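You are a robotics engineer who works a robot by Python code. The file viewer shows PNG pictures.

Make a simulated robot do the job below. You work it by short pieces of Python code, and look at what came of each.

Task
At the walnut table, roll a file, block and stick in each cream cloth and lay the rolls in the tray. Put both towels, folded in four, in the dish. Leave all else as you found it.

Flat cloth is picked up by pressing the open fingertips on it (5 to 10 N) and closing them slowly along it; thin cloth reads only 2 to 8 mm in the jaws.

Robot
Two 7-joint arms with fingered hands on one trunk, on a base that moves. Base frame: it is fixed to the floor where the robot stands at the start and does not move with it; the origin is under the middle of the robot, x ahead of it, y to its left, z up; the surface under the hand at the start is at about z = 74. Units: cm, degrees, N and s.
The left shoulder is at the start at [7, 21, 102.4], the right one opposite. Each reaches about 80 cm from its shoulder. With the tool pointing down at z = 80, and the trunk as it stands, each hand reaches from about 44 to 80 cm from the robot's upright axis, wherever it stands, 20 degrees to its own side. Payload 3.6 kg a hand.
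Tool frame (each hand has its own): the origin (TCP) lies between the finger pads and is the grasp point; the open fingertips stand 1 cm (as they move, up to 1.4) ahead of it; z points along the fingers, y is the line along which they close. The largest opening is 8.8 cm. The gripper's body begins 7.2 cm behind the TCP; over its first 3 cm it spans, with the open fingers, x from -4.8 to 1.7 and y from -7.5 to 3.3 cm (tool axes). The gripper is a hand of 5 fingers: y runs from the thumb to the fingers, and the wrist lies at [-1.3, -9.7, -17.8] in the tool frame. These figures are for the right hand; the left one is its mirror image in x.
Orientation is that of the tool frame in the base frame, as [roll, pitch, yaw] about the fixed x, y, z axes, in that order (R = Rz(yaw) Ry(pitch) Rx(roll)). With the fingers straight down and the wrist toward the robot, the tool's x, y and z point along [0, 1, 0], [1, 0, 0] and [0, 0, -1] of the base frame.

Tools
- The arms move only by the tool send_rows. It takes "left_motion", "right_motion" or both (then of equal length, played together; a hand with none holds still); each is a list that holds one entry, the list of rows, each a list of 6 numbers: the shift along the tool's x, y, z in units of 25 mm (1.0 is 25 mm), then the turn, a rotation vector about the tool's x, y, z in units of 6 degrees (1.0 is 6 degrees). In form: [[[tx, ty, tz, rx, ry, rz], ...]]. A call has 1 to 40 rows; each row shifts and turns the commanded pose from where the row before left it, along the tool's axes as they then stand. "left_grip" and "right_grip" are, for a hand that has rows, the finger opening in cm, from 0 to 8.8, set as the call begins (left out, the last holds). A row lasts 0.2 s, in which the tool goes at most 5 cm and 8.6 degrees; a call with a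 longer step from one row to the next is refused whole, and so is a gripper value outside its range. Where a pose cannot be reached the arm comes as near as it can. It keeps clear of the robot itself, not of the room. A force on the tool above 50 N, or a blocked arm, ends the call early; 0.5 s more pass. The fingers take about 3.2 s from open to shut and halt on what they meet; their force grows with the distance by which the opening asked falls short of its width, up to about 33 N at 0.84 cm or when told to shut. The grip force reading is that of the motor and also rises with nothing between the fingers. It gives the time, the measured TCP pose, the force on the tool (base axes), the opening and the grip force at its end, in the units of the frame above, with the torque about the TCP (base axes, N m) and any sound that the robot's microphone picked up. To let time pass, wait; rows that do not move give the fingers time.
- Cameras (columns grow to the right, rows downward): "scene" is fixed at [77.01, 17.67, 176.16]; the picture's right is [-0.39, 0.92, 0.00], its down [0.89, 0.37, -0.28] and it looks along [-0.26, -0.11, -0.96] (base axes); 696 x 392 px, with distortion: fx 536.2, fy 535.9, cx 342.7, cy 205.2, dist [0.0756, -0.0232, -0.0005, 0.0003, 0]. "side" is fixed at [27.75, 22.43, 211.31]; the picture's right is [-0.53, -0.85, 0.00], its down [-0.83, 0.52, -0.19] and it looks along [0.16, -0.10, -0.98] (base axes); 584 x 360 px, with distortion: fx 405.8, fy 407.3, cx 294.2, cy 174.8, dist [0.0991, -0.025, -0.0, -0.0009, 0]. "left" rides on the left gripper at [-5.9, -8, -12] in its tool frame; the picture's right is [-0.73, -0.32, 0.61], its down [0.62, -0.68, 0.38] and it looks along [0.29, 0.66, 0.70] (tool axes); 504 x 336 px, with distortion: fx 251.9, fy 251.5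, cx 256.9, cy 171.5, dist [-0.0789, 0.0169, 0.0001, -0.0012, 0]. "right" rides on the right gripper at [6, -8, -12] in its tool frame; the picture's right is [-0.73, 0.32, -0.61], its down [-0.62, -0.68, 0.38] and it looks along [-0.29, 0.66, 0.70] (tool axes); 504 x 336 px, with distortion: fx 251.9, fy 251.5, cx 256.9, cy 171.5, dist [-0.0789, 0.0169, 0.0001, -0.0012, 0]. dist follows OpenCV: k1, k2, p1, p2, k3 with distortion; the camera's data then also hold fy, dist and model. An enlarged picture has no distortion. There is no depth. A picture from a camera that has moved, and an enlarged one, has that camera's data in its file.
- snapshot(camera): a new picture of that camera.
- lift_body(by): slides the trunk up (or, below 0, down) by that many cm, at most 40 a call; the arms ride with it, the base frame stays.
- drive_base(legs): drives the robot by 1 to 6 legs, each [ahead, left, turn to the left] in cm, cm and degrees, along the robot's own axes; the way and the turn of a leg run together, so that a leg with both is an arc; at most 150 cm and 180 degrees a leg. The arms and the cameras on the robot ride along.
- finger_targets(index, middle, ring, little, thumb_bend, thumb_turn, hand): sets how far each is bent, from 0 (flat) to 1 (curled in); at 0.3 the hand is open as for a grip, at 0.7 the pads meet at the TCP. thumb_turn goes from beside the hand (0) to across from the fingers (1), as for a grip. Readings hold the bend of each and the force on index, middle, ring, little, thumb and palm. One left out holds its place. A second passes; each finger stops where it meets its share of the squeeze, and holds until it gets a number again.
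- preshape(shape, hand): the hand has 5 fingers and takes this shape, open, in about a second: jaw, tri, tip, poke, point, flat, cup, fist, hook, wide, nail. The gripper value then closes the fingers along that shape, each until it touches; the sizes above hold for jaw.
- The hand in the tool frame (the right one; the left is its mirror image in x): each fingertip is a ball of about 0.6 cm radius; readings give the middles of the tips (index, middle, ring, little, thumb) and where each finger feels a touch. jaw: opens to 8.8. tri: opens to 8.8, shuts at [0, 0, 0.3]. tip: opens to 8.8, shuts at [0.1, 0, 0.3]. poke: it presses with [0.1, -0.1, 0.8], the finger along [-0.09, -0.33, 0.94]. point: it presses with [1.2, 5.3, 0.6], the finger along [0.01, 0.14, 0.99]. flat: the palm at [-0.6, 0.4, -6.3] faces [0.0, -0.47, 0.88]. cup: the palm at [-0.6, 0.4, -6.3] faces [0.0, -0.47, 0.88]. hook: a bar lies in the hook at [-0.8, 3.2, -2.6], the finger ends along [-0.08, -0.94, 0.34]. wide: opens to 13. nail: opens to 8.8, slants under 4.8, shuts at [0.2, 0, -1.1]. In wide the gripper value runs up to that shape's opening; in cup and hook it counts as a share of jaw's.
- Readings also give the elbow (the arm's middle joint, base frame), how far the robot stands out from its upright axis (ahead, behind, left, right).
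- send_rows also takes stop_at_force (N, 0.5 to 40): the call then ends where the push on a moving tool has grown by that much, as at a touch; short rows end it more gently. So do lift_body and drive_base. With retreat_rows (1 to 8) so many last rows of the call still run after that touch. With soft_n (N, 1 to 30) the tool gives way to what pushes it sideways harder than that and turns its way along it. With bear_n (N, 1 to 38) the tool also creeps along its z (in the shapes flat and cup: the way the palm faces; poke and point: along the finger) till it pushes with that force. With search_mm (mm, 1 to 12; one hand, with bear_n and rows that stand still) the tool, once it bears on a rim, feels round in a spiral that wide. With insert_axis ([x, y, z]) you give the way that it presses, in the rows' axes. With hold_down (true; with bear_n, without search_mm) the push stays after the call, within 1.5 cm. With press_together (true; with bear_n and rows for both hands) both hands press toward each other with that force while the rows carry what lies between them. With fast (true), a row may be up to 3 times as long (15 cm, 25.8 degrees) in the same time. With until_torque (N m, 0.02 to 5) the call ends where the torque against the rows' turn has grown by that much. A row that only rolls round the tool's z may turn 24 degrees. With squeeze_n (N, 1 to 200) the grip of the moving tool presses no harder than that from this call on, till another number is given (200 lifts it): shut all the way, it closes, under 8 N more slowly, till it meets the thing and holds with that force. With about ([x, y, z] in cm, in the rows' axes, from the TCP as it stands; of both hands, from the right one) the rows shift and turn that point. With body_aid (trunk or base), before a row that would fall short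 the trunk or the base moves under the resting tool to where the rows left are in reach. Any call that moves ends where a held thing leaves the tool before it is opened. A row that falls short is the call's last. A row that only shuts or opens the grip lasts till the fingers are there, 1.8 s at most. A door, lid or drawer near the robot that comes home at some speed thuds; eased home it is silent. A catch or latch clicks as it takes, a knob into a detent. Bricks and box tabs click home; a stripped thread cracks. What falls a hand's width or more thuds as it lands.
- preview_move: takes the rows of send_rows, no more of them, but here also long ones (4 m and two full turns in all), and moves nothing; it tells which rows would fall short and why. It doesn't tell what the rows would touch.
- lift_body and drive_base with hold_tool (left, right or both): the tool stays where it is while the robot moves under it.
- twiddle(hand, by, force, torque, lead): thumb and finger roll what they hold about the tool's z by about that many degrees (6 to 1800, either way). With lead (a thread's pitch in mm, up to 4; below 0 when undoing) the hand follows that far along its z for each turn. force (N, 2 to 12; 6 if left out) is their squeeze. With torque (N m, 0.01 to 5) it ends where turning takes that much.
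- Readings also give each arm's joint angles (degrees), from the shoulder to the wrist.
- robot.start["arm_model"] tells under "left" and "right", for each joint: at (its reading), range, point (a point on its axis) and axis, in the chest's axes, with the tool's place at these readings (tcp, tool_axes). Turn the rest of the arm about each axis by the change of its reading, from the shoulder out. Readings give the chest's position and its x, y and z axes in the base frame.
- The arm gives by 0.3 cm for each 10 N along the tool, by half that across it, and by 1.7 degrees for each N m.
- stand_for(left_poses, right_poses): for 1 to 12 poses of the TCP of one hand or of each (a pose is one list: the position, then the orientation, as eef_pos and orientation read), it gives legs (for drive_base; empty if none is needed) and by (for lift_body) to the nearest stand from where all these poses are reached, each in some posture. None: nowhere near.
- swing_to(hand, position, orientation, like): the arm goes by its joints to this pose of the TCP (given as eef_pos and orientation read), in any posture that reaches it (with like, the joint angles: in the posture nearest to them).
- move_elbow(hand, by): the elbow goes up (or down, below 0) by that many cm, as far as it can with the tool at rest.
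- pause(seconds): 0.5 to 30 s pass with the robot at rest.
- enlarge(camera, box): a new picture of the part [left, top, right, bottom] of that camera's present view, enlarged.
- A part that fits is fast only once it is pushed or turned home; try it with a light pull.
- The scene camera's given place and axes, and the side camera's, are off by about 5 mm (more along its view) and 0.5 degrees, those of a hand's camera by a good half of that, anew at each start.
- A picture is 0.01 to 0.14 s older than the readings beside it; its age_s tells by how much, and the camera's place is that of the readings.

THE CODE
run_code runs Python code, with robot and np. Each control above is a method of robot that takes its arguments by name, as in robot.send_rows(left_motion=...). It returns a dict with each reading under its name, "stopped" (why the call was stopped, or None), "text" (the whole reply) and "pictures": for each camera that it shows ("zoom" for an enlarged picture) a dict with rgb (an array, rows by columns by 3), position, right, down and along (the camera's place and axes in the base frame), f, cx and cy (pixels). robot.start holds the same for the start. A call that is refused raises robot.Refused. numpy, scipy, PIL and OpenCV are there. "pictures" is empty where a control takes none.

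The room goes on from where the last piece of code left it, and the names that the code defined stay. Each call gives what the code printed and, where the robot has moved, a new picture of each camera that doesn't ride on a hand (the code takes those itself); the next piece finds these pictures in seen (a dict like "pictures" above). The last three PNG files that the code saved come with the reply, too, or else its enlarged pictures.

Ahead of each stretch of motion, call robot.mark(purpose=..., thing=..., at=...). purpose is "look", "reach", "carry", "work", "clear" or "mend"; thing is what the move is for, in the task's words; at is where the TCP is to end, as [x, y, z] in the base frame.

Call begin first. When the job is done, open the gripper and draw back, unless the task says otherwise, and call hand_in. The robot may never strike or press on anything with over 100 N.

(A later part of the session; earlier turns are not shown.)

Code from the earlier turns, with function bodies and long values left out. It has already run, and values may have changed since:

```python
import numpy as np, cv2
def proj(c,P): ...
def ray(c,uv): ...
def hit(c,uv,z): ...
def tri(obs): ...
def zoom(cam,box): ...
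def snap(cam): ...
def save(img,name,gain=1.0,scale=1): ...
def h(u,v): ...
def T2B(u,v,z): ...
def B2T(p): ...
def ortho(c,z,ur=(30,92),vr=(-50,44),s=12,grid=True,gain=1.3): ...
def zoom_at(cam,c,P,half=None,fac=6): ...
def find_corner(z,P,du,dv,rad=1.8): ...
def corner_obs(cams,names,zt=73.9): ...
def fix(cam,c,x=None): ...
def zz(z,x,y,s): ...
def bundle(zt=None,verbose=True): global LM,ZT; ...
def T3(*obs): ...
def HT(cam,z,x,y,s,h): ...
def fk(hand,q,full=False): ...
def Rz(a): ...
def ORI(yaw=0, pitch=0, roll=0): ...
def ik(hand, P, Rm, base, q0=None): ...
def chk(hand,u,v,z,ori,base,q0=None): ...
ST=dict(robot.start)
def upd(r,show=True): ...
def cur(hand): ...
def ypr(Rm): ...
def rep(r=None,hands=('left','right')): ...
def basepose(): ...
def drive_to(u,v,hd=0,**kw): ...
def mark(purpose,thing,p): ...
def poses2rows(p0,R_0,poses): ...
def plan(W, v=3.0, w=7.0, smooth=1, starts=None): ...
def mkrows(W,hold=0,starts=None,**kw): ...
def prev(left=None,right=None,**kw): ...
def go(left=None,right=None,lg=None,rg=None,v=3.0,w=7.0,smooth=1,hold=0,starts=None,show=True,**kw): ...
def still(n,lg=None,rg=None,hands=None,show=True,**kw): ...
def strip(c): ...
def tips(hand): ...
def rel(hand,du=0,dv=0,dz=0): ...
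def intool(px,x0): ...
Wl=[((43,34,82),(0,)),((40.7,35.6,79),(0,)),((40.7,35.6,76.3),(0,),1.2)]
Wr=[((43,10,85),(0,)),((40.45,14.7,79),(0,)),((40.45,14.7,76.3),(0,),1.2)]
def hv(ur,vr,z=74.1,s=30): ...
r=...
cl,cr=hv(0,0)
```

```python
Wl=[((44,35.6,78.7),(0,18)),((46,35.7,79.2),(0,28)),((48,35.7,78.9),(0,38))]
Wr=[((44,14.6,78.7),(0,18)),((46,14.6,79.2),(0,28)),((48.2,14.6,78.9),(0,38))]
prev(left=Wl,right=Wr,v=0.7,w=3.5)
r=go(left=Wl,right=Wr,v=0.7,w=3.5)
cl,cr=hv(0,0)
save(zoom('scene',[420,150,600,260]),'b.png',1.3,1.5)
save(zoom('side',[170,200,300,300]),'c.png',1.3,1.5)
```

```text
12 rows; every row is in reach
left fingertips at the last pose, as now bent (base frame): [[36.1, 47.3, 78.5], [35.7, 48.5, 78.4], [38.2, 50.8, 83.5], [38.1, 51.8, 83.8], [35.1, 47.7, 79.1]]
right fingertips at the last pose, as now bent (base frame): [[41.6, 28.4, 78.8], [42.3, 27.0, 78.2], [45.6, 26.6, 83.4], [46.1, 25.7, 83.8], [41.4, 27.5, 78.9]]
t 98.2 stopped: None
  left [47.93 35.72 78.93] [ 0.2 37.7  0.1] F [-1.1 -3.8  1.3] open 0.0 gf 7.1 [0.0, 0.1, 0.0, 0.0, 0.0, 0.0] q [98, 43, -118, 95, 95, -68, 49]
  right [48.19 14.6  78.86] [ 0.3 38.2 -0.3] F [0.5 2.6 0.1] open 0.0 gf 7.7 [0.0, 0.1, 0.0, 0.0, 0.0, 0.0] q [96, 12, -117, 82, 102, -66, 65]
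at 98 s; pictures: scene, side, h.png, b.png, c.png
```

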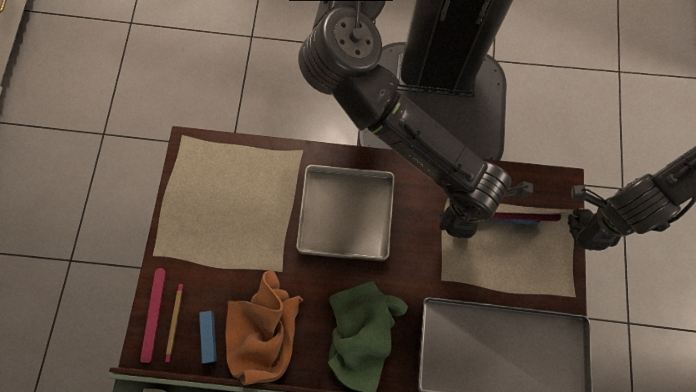

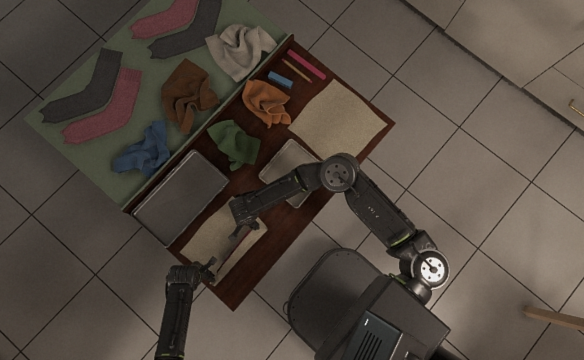

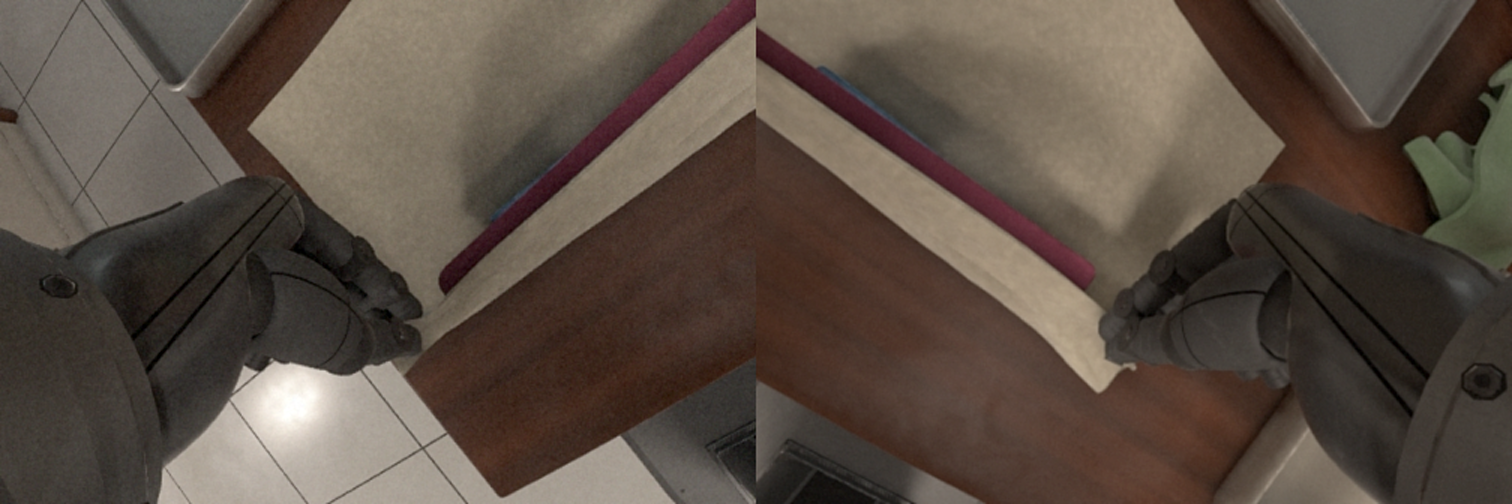

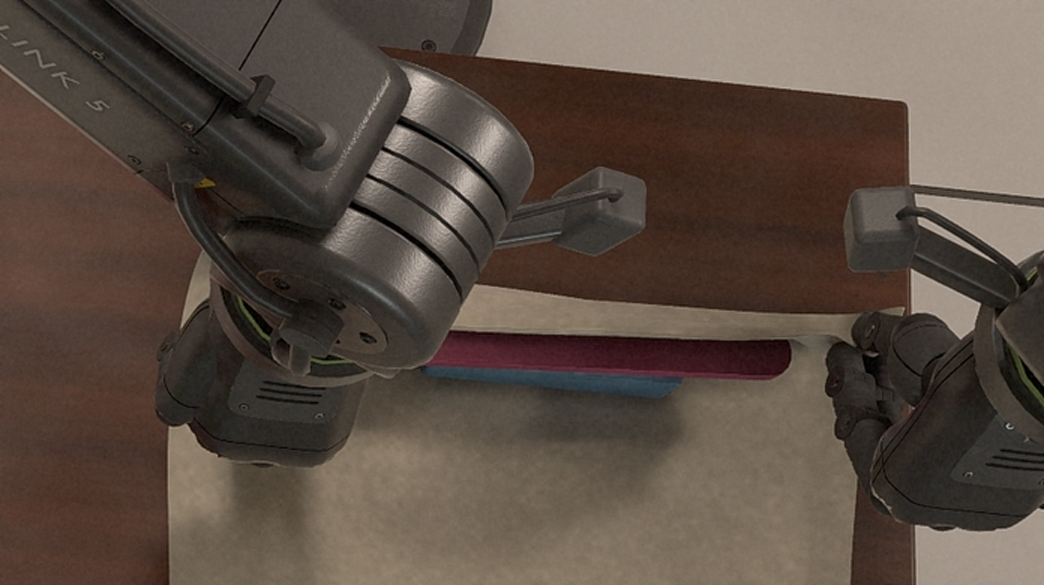

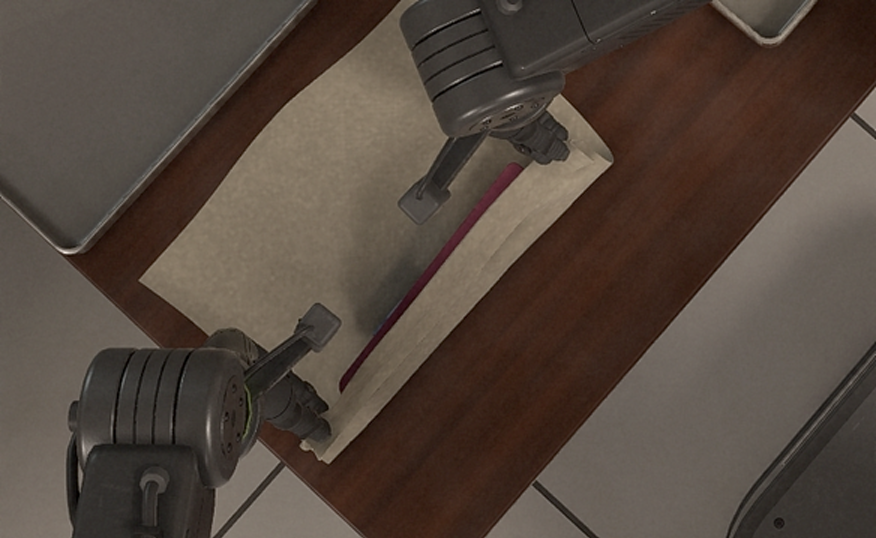

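```python
Wl=[((49.2,35.55,78.2),(0,45)),((49.9,35.5,77.2),(0,50))]
Wr=[((49.5,14.75,78.2),(0,45)),((50.3,14.8,77.2),(0,50))]
r=go(left=Wl,right=Wr,v=0.5,w=3)
cl,cr=hv(0,0)
save(zoom('scene',[420,150,600,260]),'b.png',1.3,1.5)
save(zoom('side',[170,200,300,300]),'c.png',1.3,1.5)
```

```text
t 100.4 stopped: None
  left [50.   35.52 77.12] [-0.3 49.8 -0.2] F [-0.5 -2.5  2.1] open 0.0 gf 7.5 [0.0, 0.0, 0.1, 0.1, 0.0, 0.1] q [94, 32, -120, 73, 110, -74, 34]
  right [50.32 14.79 77.21] [ 0.1 49.9  0. ] F [0.3 0.9 0.1] open 0.0 gf 8.2 [0.0, 0.1, 0.0, 0.0, 0.0, 0.0] q [89, 5, -115, 57, 114, -77, 47]
at 100 s; pictures: scene, side, h.png, b.png, c.png
```

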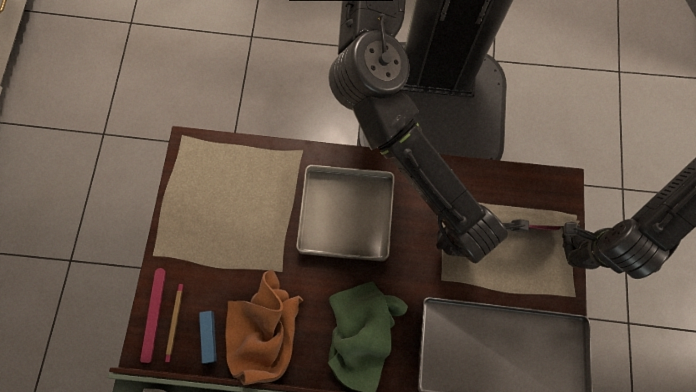

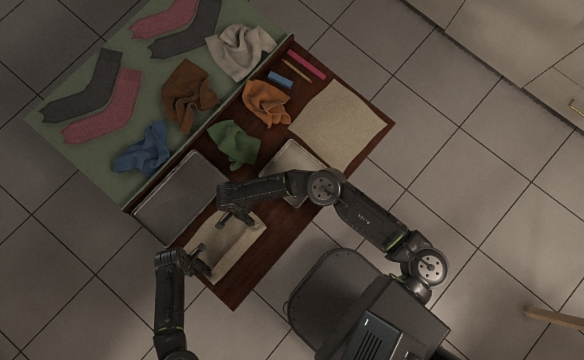

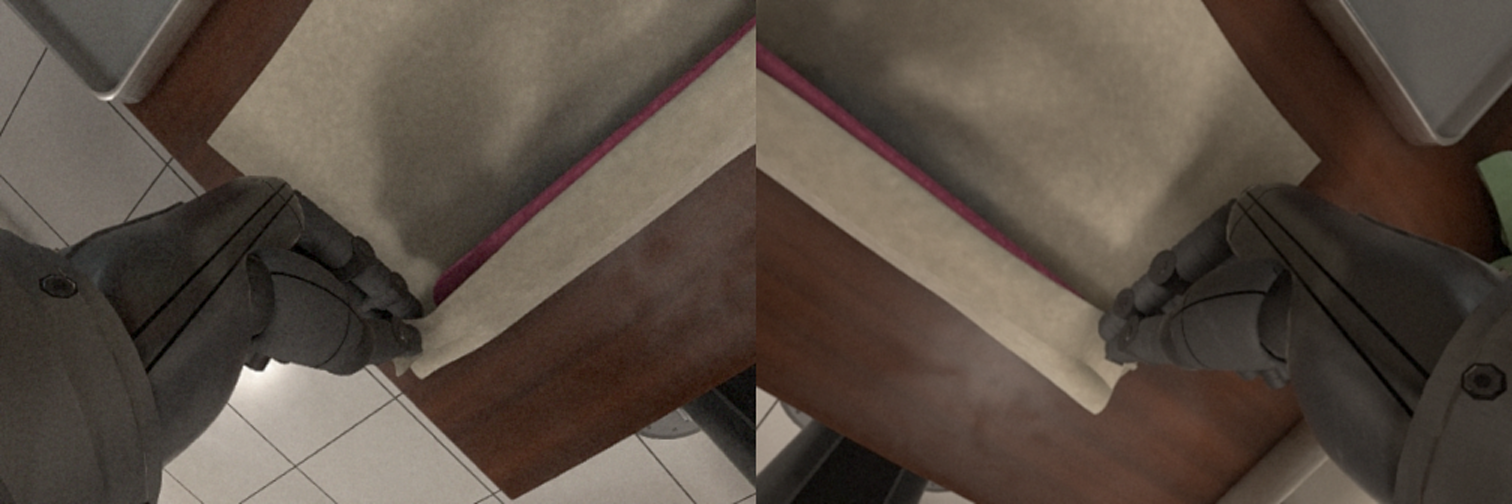

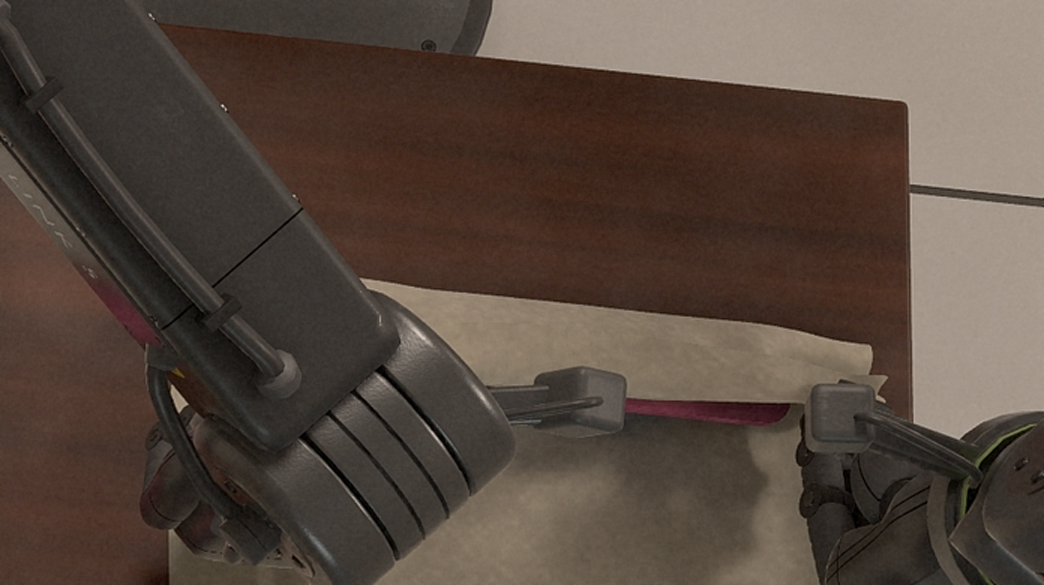

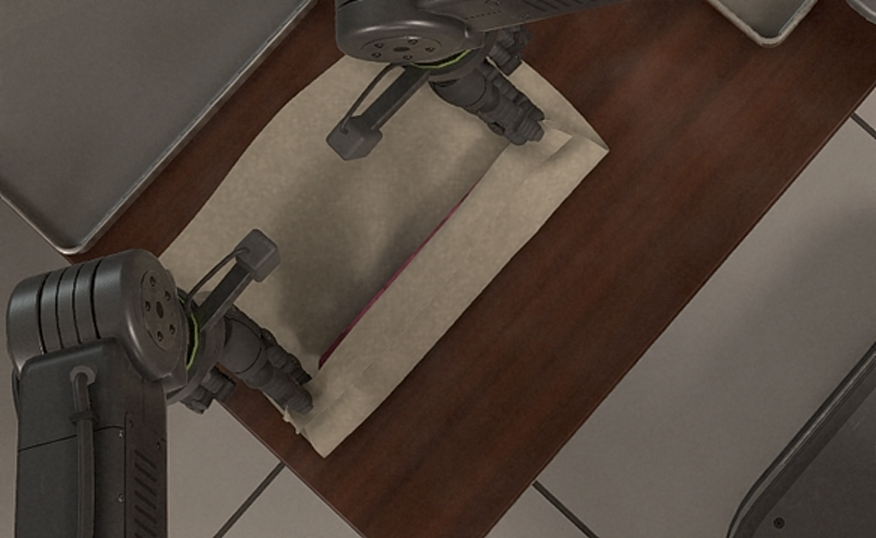

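```python
zs=zoom('scene',[490,190,600,252]);zd=zoom('side',[190,215,270,295]);zl=zoom('left',[240,60,504,260]);zr=zoom('right',[0,60,264,280])
def lum(im,lo=None,hi=None):
    a=im.astype(np.float32);g=cv2.GaussianBlur(a,(0,0),0.8);b=cv2.GaussianBlur(a,(0,0),12)
    return np.clip(g+1.5*(g-b),0,255).astype(np.uint8)
ims=[ortho(fix(n,z),76.7,ur=(42,56),vr=(10,40),s=30) for n,z in(('scene',zs),('side',zd))]
save(lum(np.vstack(ims)),'a.png')
ims=[ortho(fix(n,z),76.7,ur=(42,56),vr=(10,40),s=30) for n,z in(('left',zl),('right',zr))]
save(lum(np.vstack(ims)),'b.png')
```

```text
at 100 s; pictures: a.png, b.png
```

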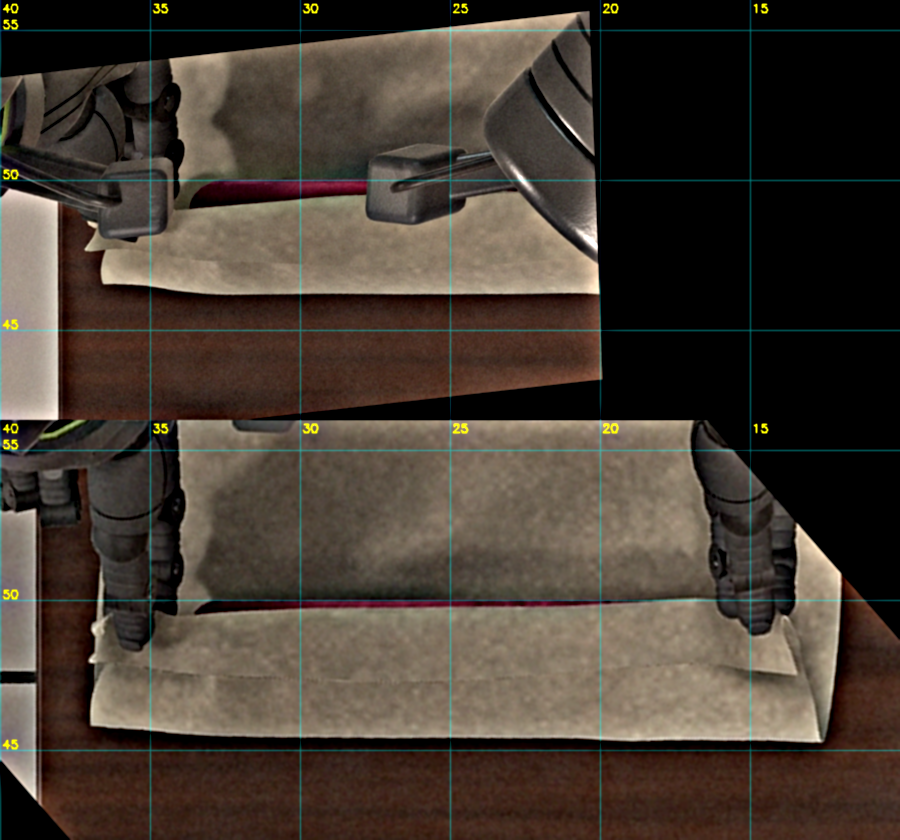

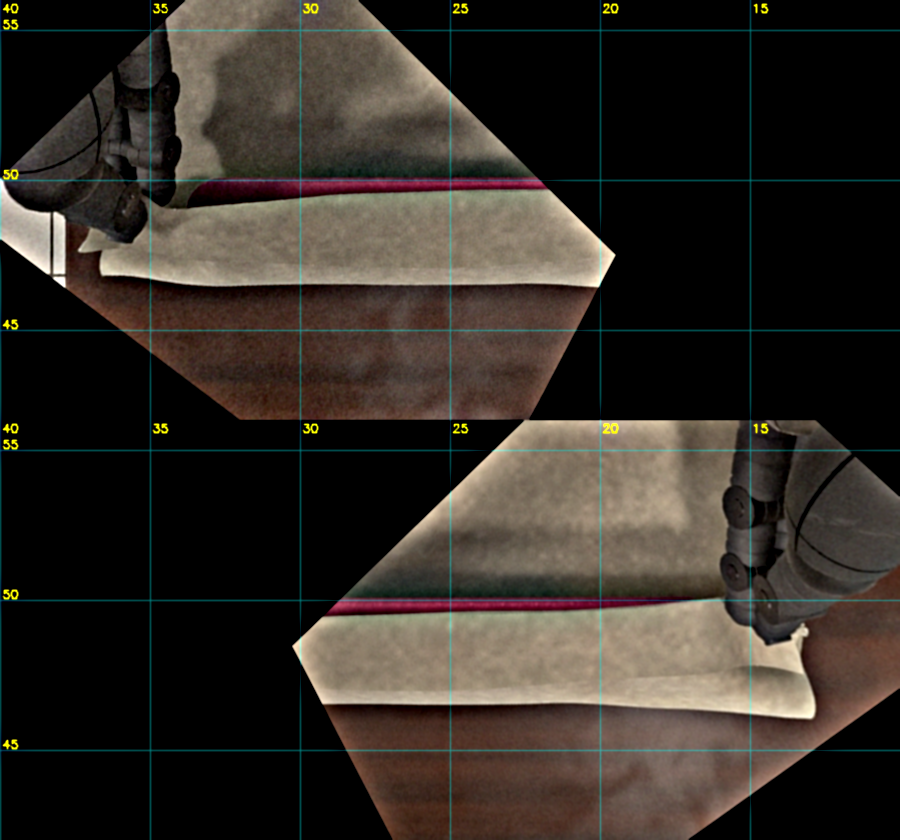

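```python
mark('clear','cream cloth',(52,36,80))
r=still(5,lg=2.4,rg=2.4,show=False)
Wl=[((51.6,36,78.4),(0,44),0.7),((53.5,36.5,81),(-5,30),1.5),((60.5,35,82),(-90,0))]
Wr=[((51.9,14.3,78.4),(0,44),0.7),((53.5,13.8,81),(5,30),1.5),((60.5,14.5,82),(90,0))]
p=prev(left=Wl,right=Wr,w=8)
if p['text'].startswith('every'):
    mark('reach','cream cloth',(60.5,35,75))
    r=go(left=Wl,right=Wr,w=8)
cl,cr=hv(0,0)
zs=zoom('scene',[420,170,600,310]);zd=zoom('side',[170,180,300,310])
save(lum(np.vstack([ortho(fix(n,z),74.1,ur=(42,67),vr=(8,42),s=22) for n,z in(('scene',zs),('side',zd))])),'a.png')
```

```text
19 rows; every row is in reach
left fingertips at the last pose, as now bent (base frame): [[47.8, 48.8, 81.8], [49.2, 49.2, 81.8], [49.8, 51.9, 86.8], [50.6, 52.2, 87.3], [47.4, 52.5, 81.9]]
right fingertips at the last pose, as now bent (base frame): [[52.5, 32.6, 81.7], [54.0, 33.1, 81.7], [56.0, 31.2, 86.6], [56.9, 31.3, 87.2], [54.4, 29.3, 81.7]]
t 106.6 stopped: None
  left [60.43 34.96 81.99] [-90.   -0.1  -0.3] F [ 0.4 -1.  -0.2] open 2.52 gf 0.0 [0.0, 0.0, 0.0, 0.0, 0.0, 0.1] q [82, 36, -91, 56, 124, -70, -79]
  right [60.55 14.51 81.95] [89.9 -0.1 -0.2] F [-0.1 -0.1 -0.2] open 2.29 gf 0.1 [0.0, 0.1, 0.0, 0.0, 0.0, 0.0] q [81, 15, -89, 53, 116, -62, -62]
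at 107 s; pictures: scene, side, h.png, a.png
```

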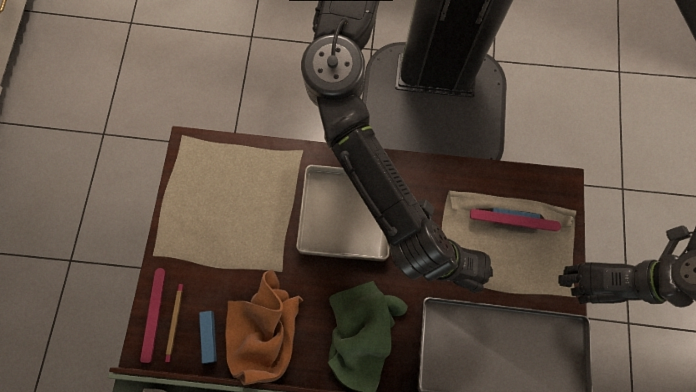

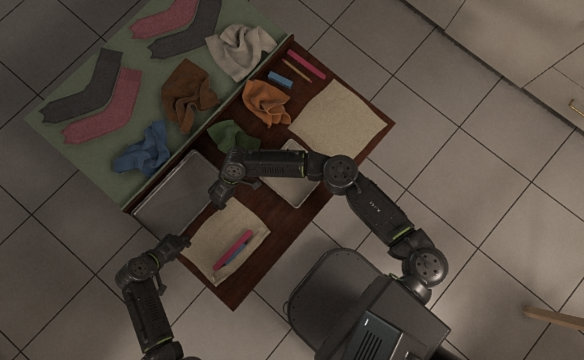

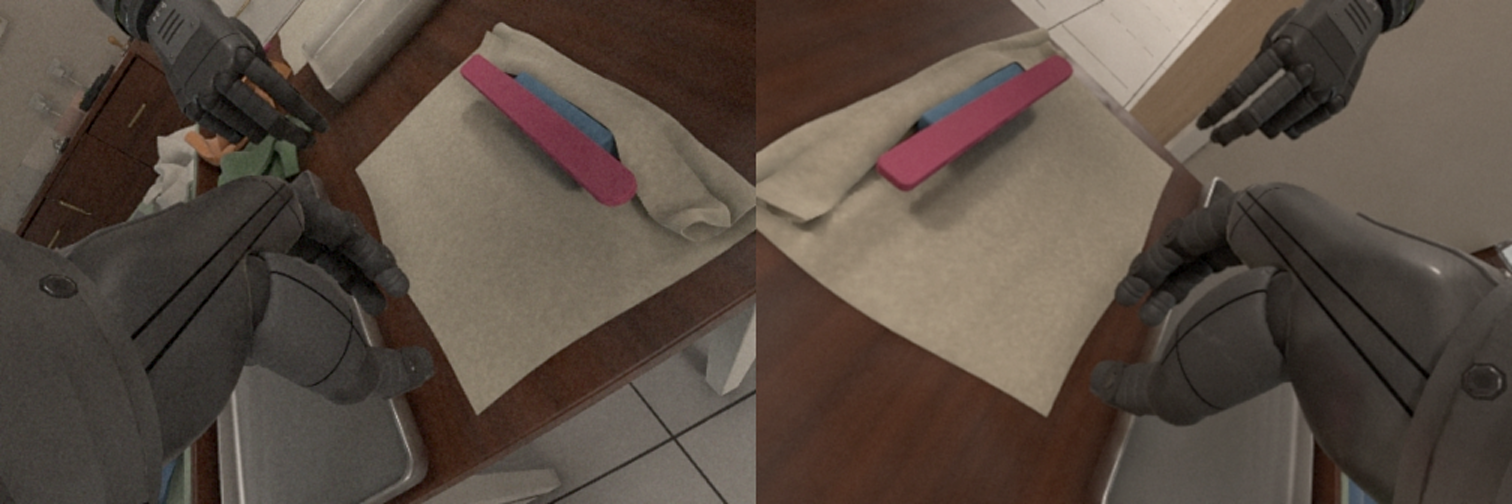

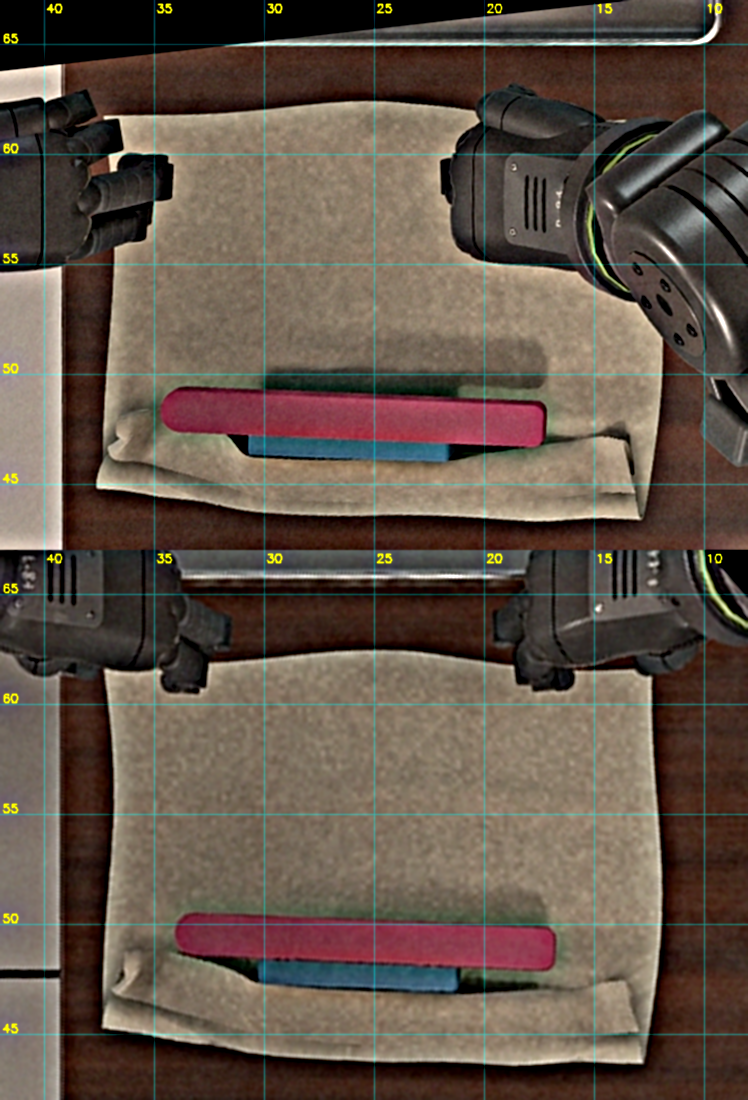

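```python
zl=zoom('left',[290,0,504,200]);zr=zoom('right',[0,0,230,180])
save(lum(zl['rgb']),'a.png',1.2,2);save(lum(zr['rgb']),'b.png',1.2,2)
zs=zoom('scene',[435,175,590,250]);save(lum(zs['rgb']),'c.png',1.2,1.7)
```

```text
at 107 s; pictures: a.png, b.png, c.png
```

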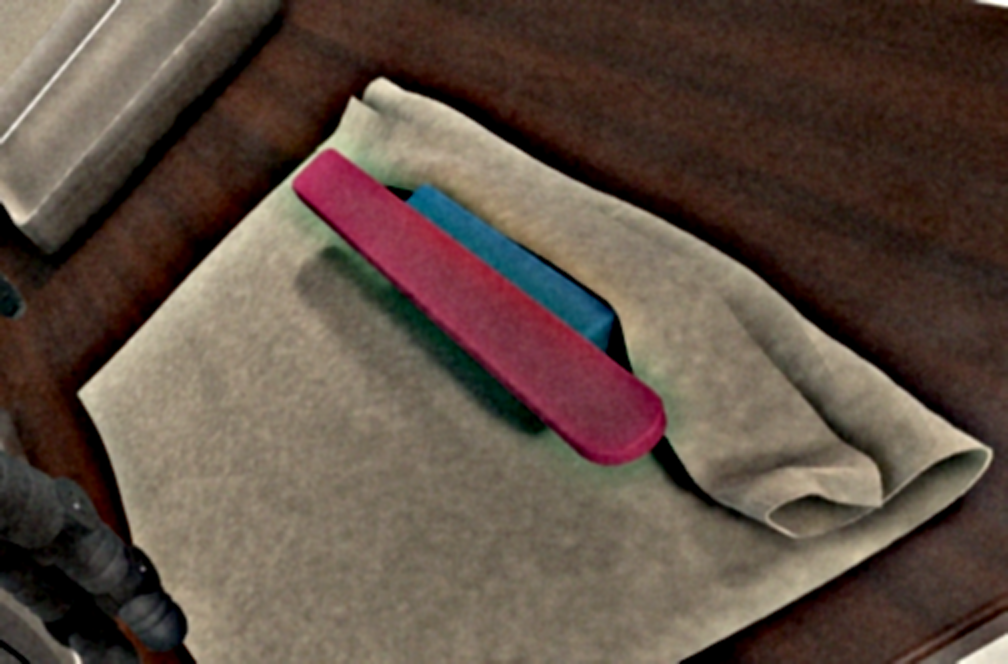

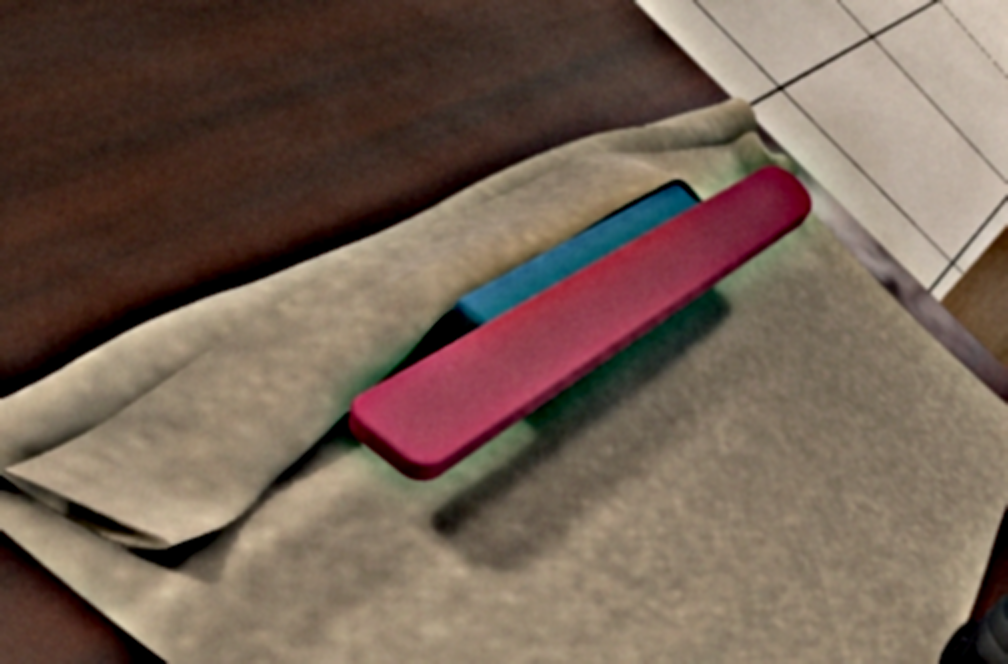

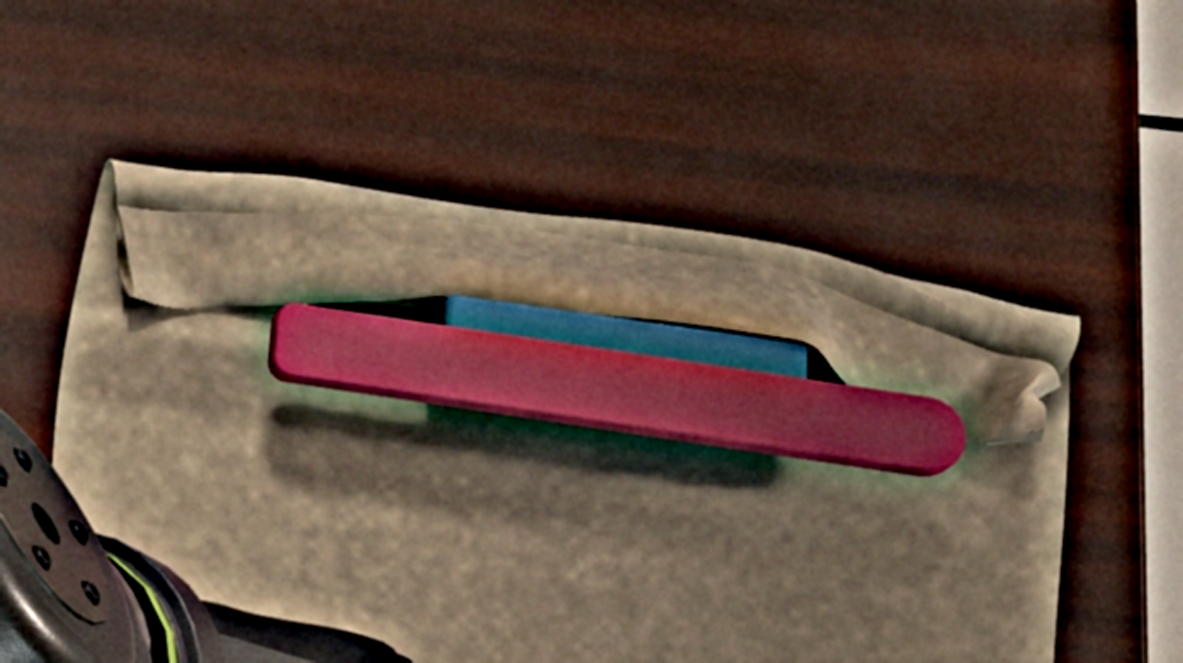

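```python
mark('mend','cream cloth',(47.6,35.9,75.35))
Wl=[((50,36.2,81),(-10,0)),((47.7,35.95,79),(0,0),2),((47.7,35.95,75.35),(0,0),1.0)]
Wr=[((49,14.3,81),(10,0)),((46.5,14.6,79),(0,0),2),((46.5,14.6,75.35),(0,0),1.0)]
r=go(left=Wl,right=Wr,w=8)
cl,cr=hv(0,0)
save(lum(zoom('scene',[435,175,590,250])['rgb']),'c.png',1.2,1.7)
```

```text
t 110.8 stopped: None
  left [47.66 35.98 75.49] [ 0.1  0.2 -0.2] F [ 0.6 -0.2  0.8] open 2.52 gf 0.2 [0.0, 0.0, 0.0, 0.0, 0.0, 0.0] q [83, 58, -112, 122, 31, -60, 86]
  right [46.4  14.57 75.41] [ 0.1 -0.1 -0. ] F [0.3 0.1 0.7] open 2.29 gf 0.1 [0.0, 0.0, 0.0, 0.1, 0.0, 0.1] q [92, 16, -121, 112, 40, -72, 114]
at 111 s; pictures: scene, side, h.png, c.png
```

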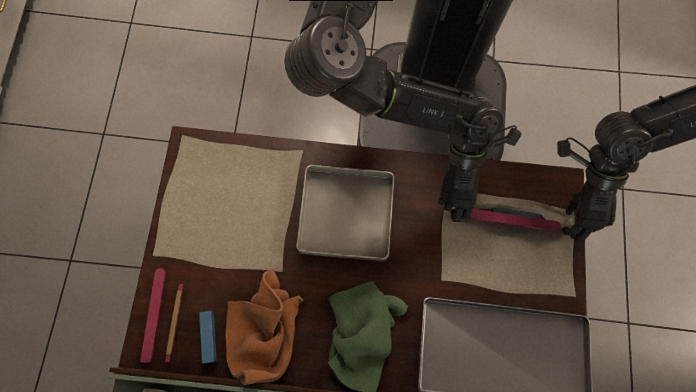

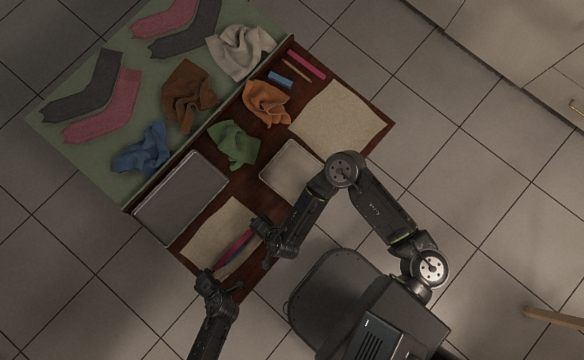

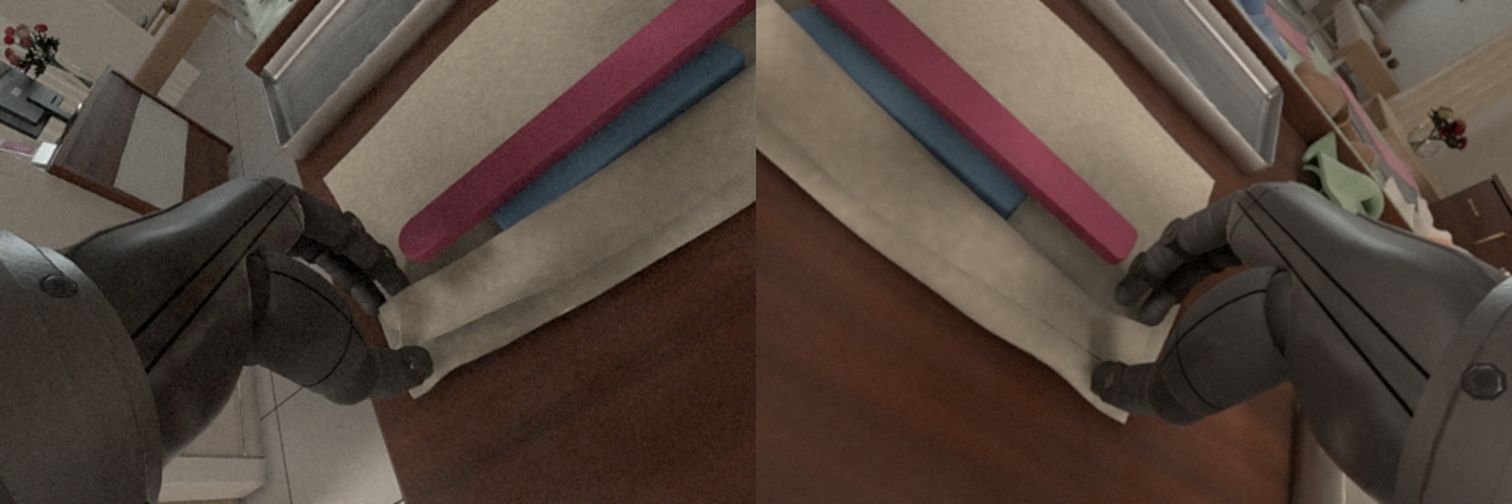

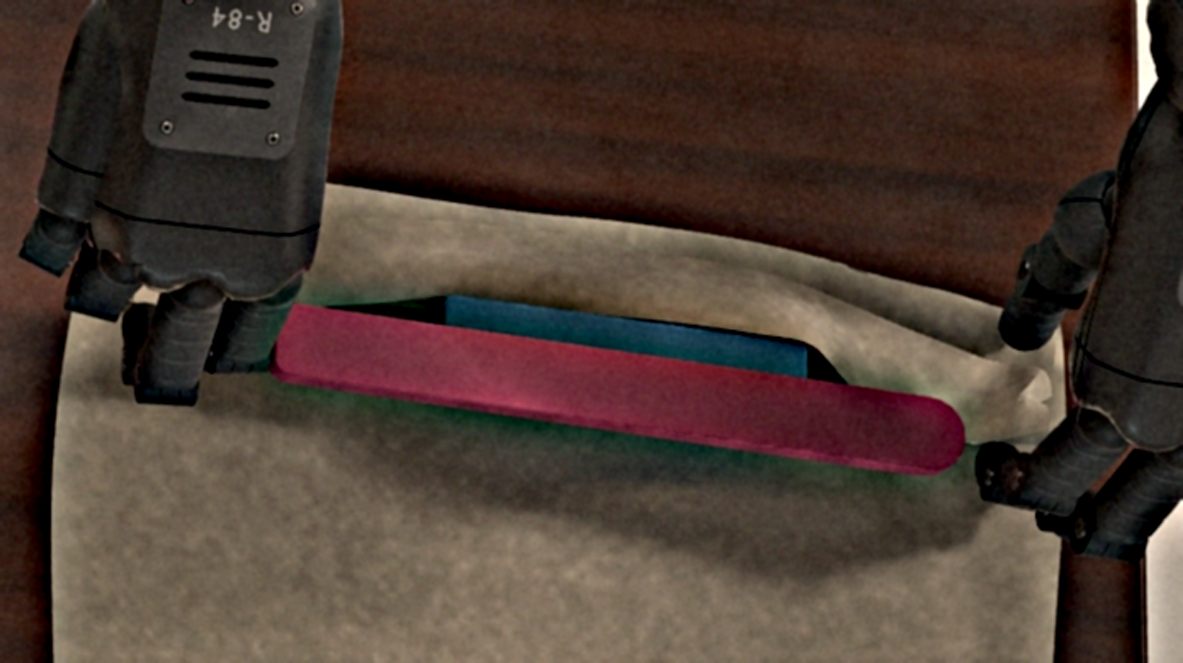

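```python
r=still(7,lg=0,rg=0,squeeze_n=7.5)
Wl=[((46.3,35.8,76.6),(0,0)),((43.5,35.6,77.0),(0,0)),((40.6,35.6,75.6),(0,0))]
Wr=[((45.3,14.7,76.6),(0,0)),((42.9,14.8,77.0),(0,0)),((40.3,14.8,75.6),(0,0))]
r=go(left=Wl,right=Wr,v=0.8)
cl,cr=hv(0,0)
save(lum(zoom('scene',[435,155,590,250])['rgb']),'c.png',1.2,1.7)
```

```text
t 114.2 stopped: None
  left [47.66 35.98 75.47] [ 0.1  0.2 -0.2] F [ 0.2 -0.5  0.6] open 0.0 gf 7.5 [0.1, 0.0, 0.1, 0.0, 0.0, 0.1] q [83, 58, -112, 122, 31, -60, 86]
  right [46.39 14.57 75.42] [ 0.1 -0.1 -0. ] F [0.3 0.1 1. ] open 0.0 gf 7.9 [0.0, 0.0, 0.0, 0.0, 0.0, 0.0] q [92, 16, -121, 112, 40, -72, 114]
t 117.0 stopped: None
  left [40.62 35.67 75.58] [ 0.1  0.2 -0.2] F [ 0.9 -0.4  0.4] open 0.0 gf 6.9 [0.0, 0.0, 0.0, 0.0, 0.0, 0.0] q [80, 64, -114, 136, 22, -68, 92]
  right [40.36 14.83 75.58] [ 0.1 -0.1 -0. ] F [0.9 0.6 0. ] open 0.0 gf 3.0 [0.0, 0.1, 0.1, 0.0, 0.0, 0.0] q [97, 11, -127, 123, 40, -76, 128]
at 117 s; pictures: scene, side, h.png, c.png
```

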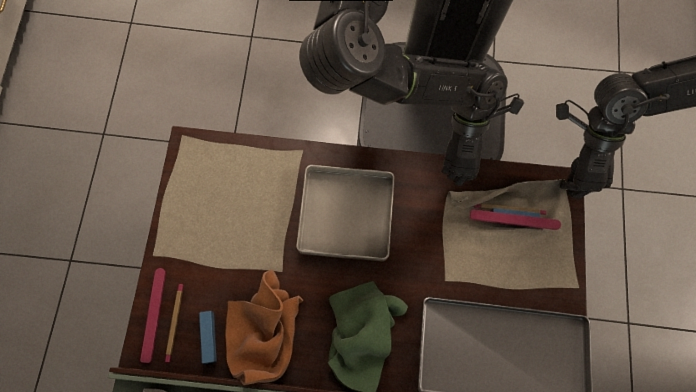

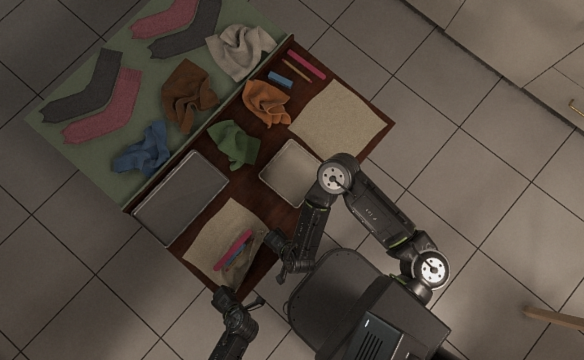

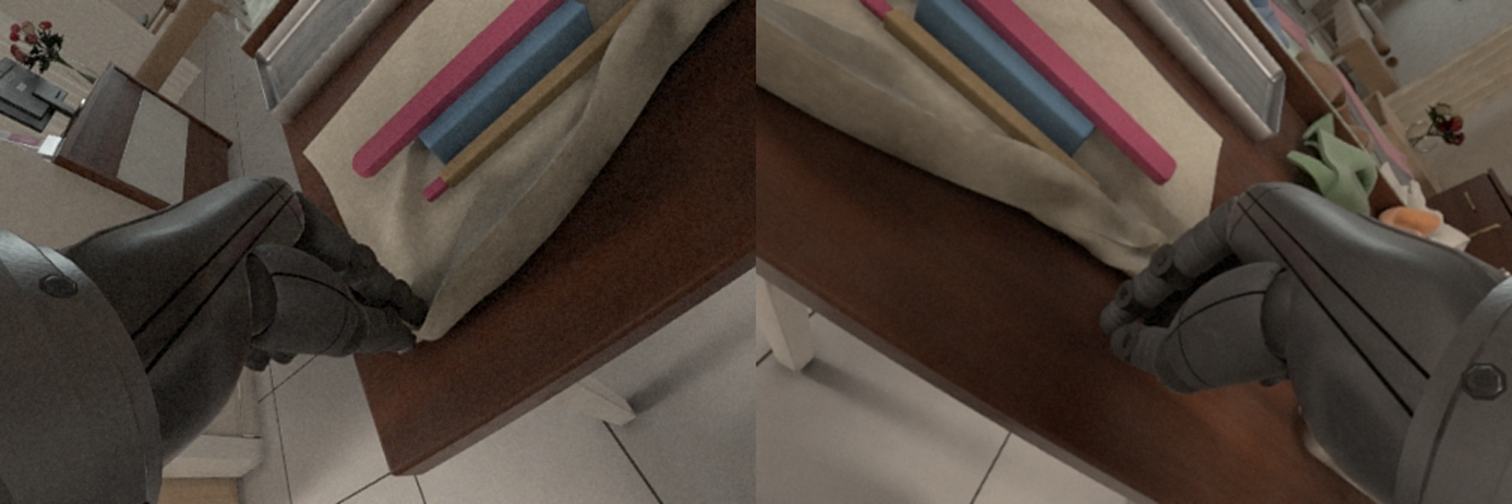

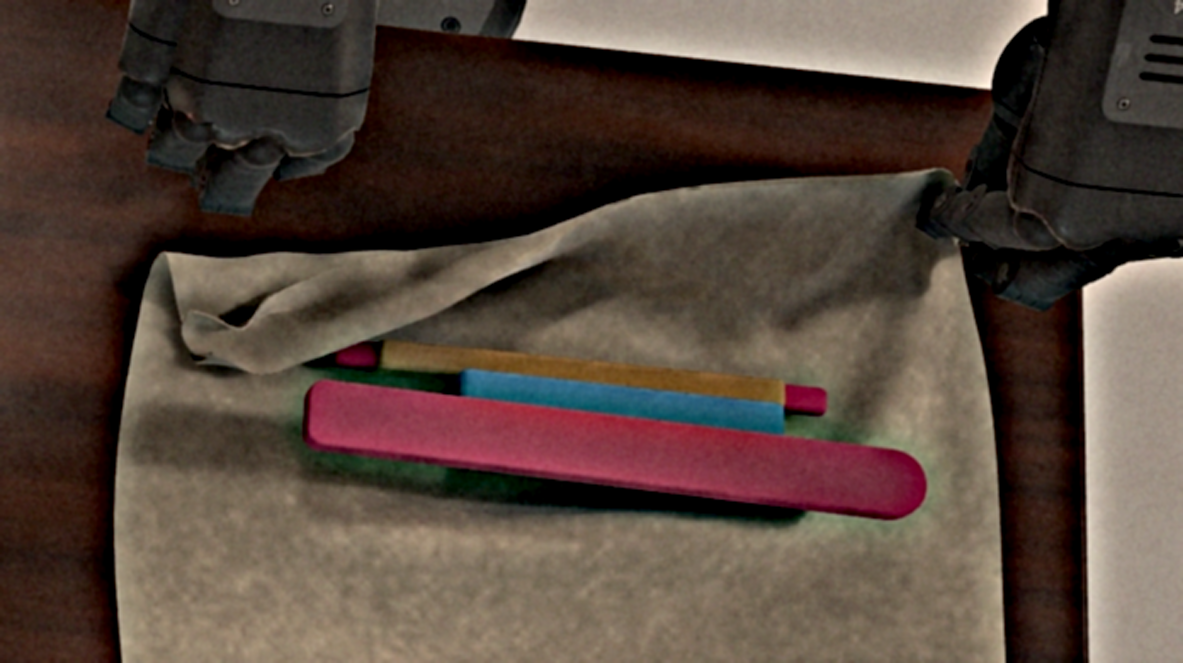

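```python
zl=zoom('left',[200,60,440,260]);save(lum(zl['rgb']),'a.png',1.2,2)
zd=zoom('side',[190,220,290,310]);save(lum(zd['rgb']),'b.png',1.2,1.7)
zs=zoom('scene',[430,155,600,300]);save(lum(ortho(fix('scene',zs),74.4,ur=(34,66),vr=(8,42),s=24)),'c.png')
print(ST['left_fingertips'],ST['right_fingertips'])
```

```text
[[-0.89, -0.07, 0.24], [0.62, 0.21, 0.36], [2.11, -0.4, -5.47], [3.13, -0.47, -5.93], [0.14, -0.38, 0.24]] [[0.84, 0.24, 0.23], [-0.83, 0.03, 0.32], [-2.13, -0.42, -5.12], [-3.14, -0.59, -5.63], [-0.01, -0.18, 0.0]]
at 117 s; pictures: a.png, b.png, c.png
```

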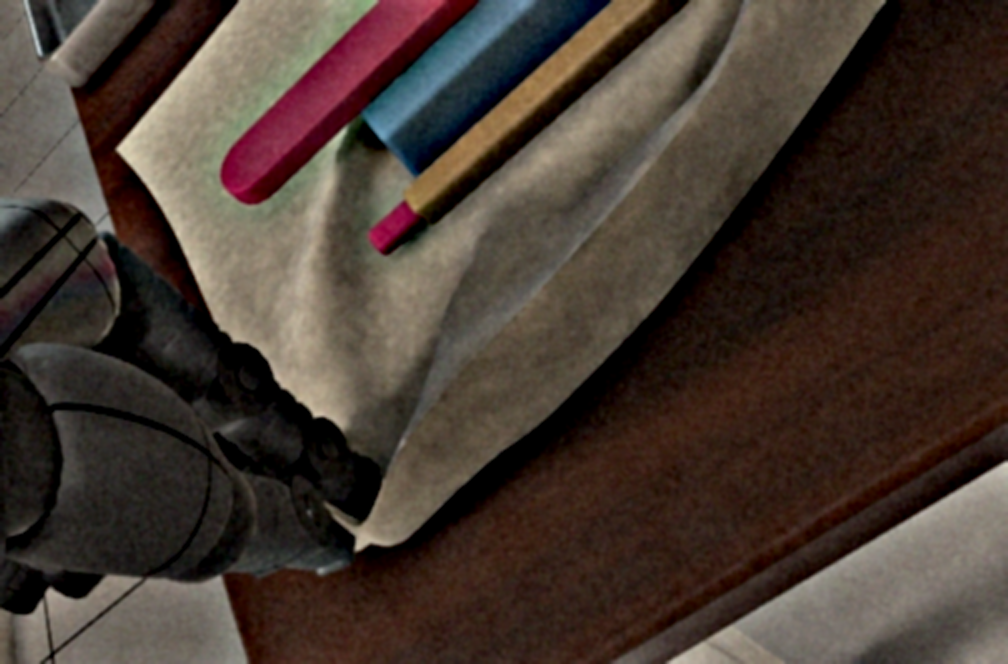

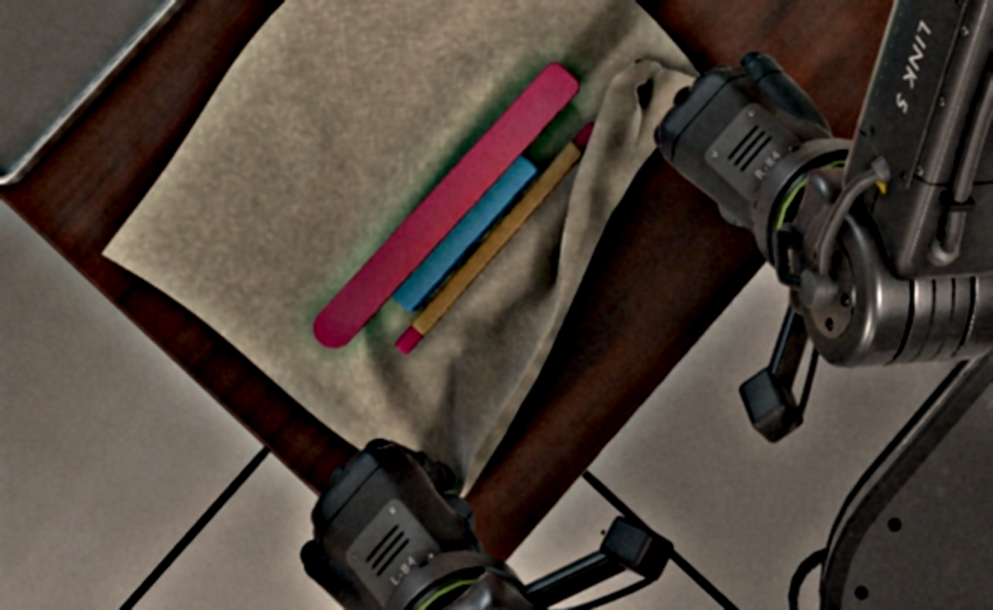

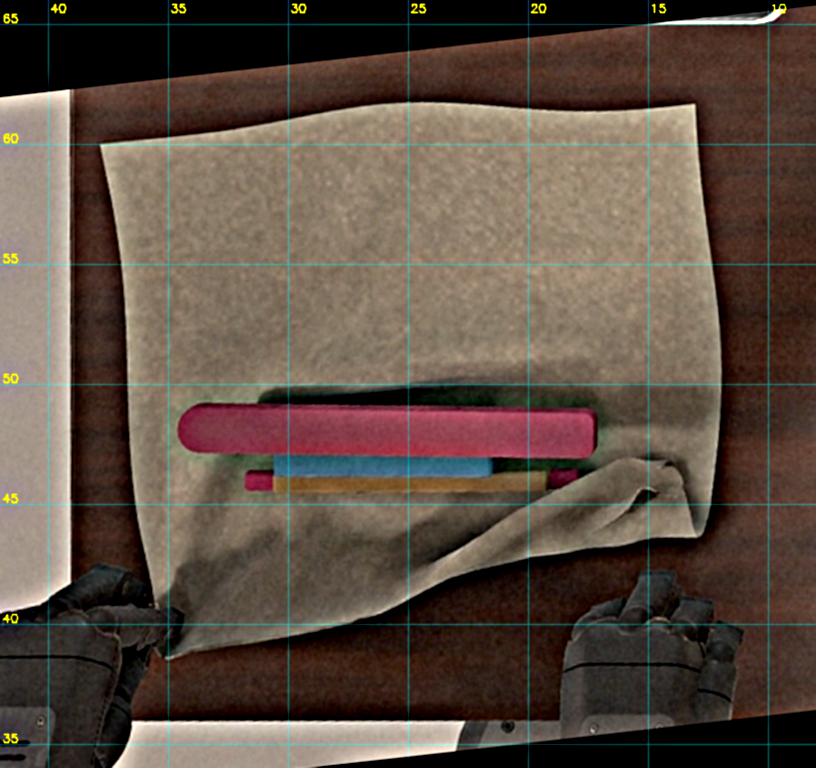

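```python
zr=zoom('right',[170,100,330,210]);save(lum(zr['rgb']),'a.png',1.4,2)
zs=zoom('scene',[435,178,495,214]);save(lum(zs['rgb']),'b.png',1.3,1.5)
zd=zoom('side',[238,220,278,250]);save(lum(zd['rgb']),'c.png',1.3,1.7)
```

```text
at 117 s; pictures: a.png, b.png, c.png
```

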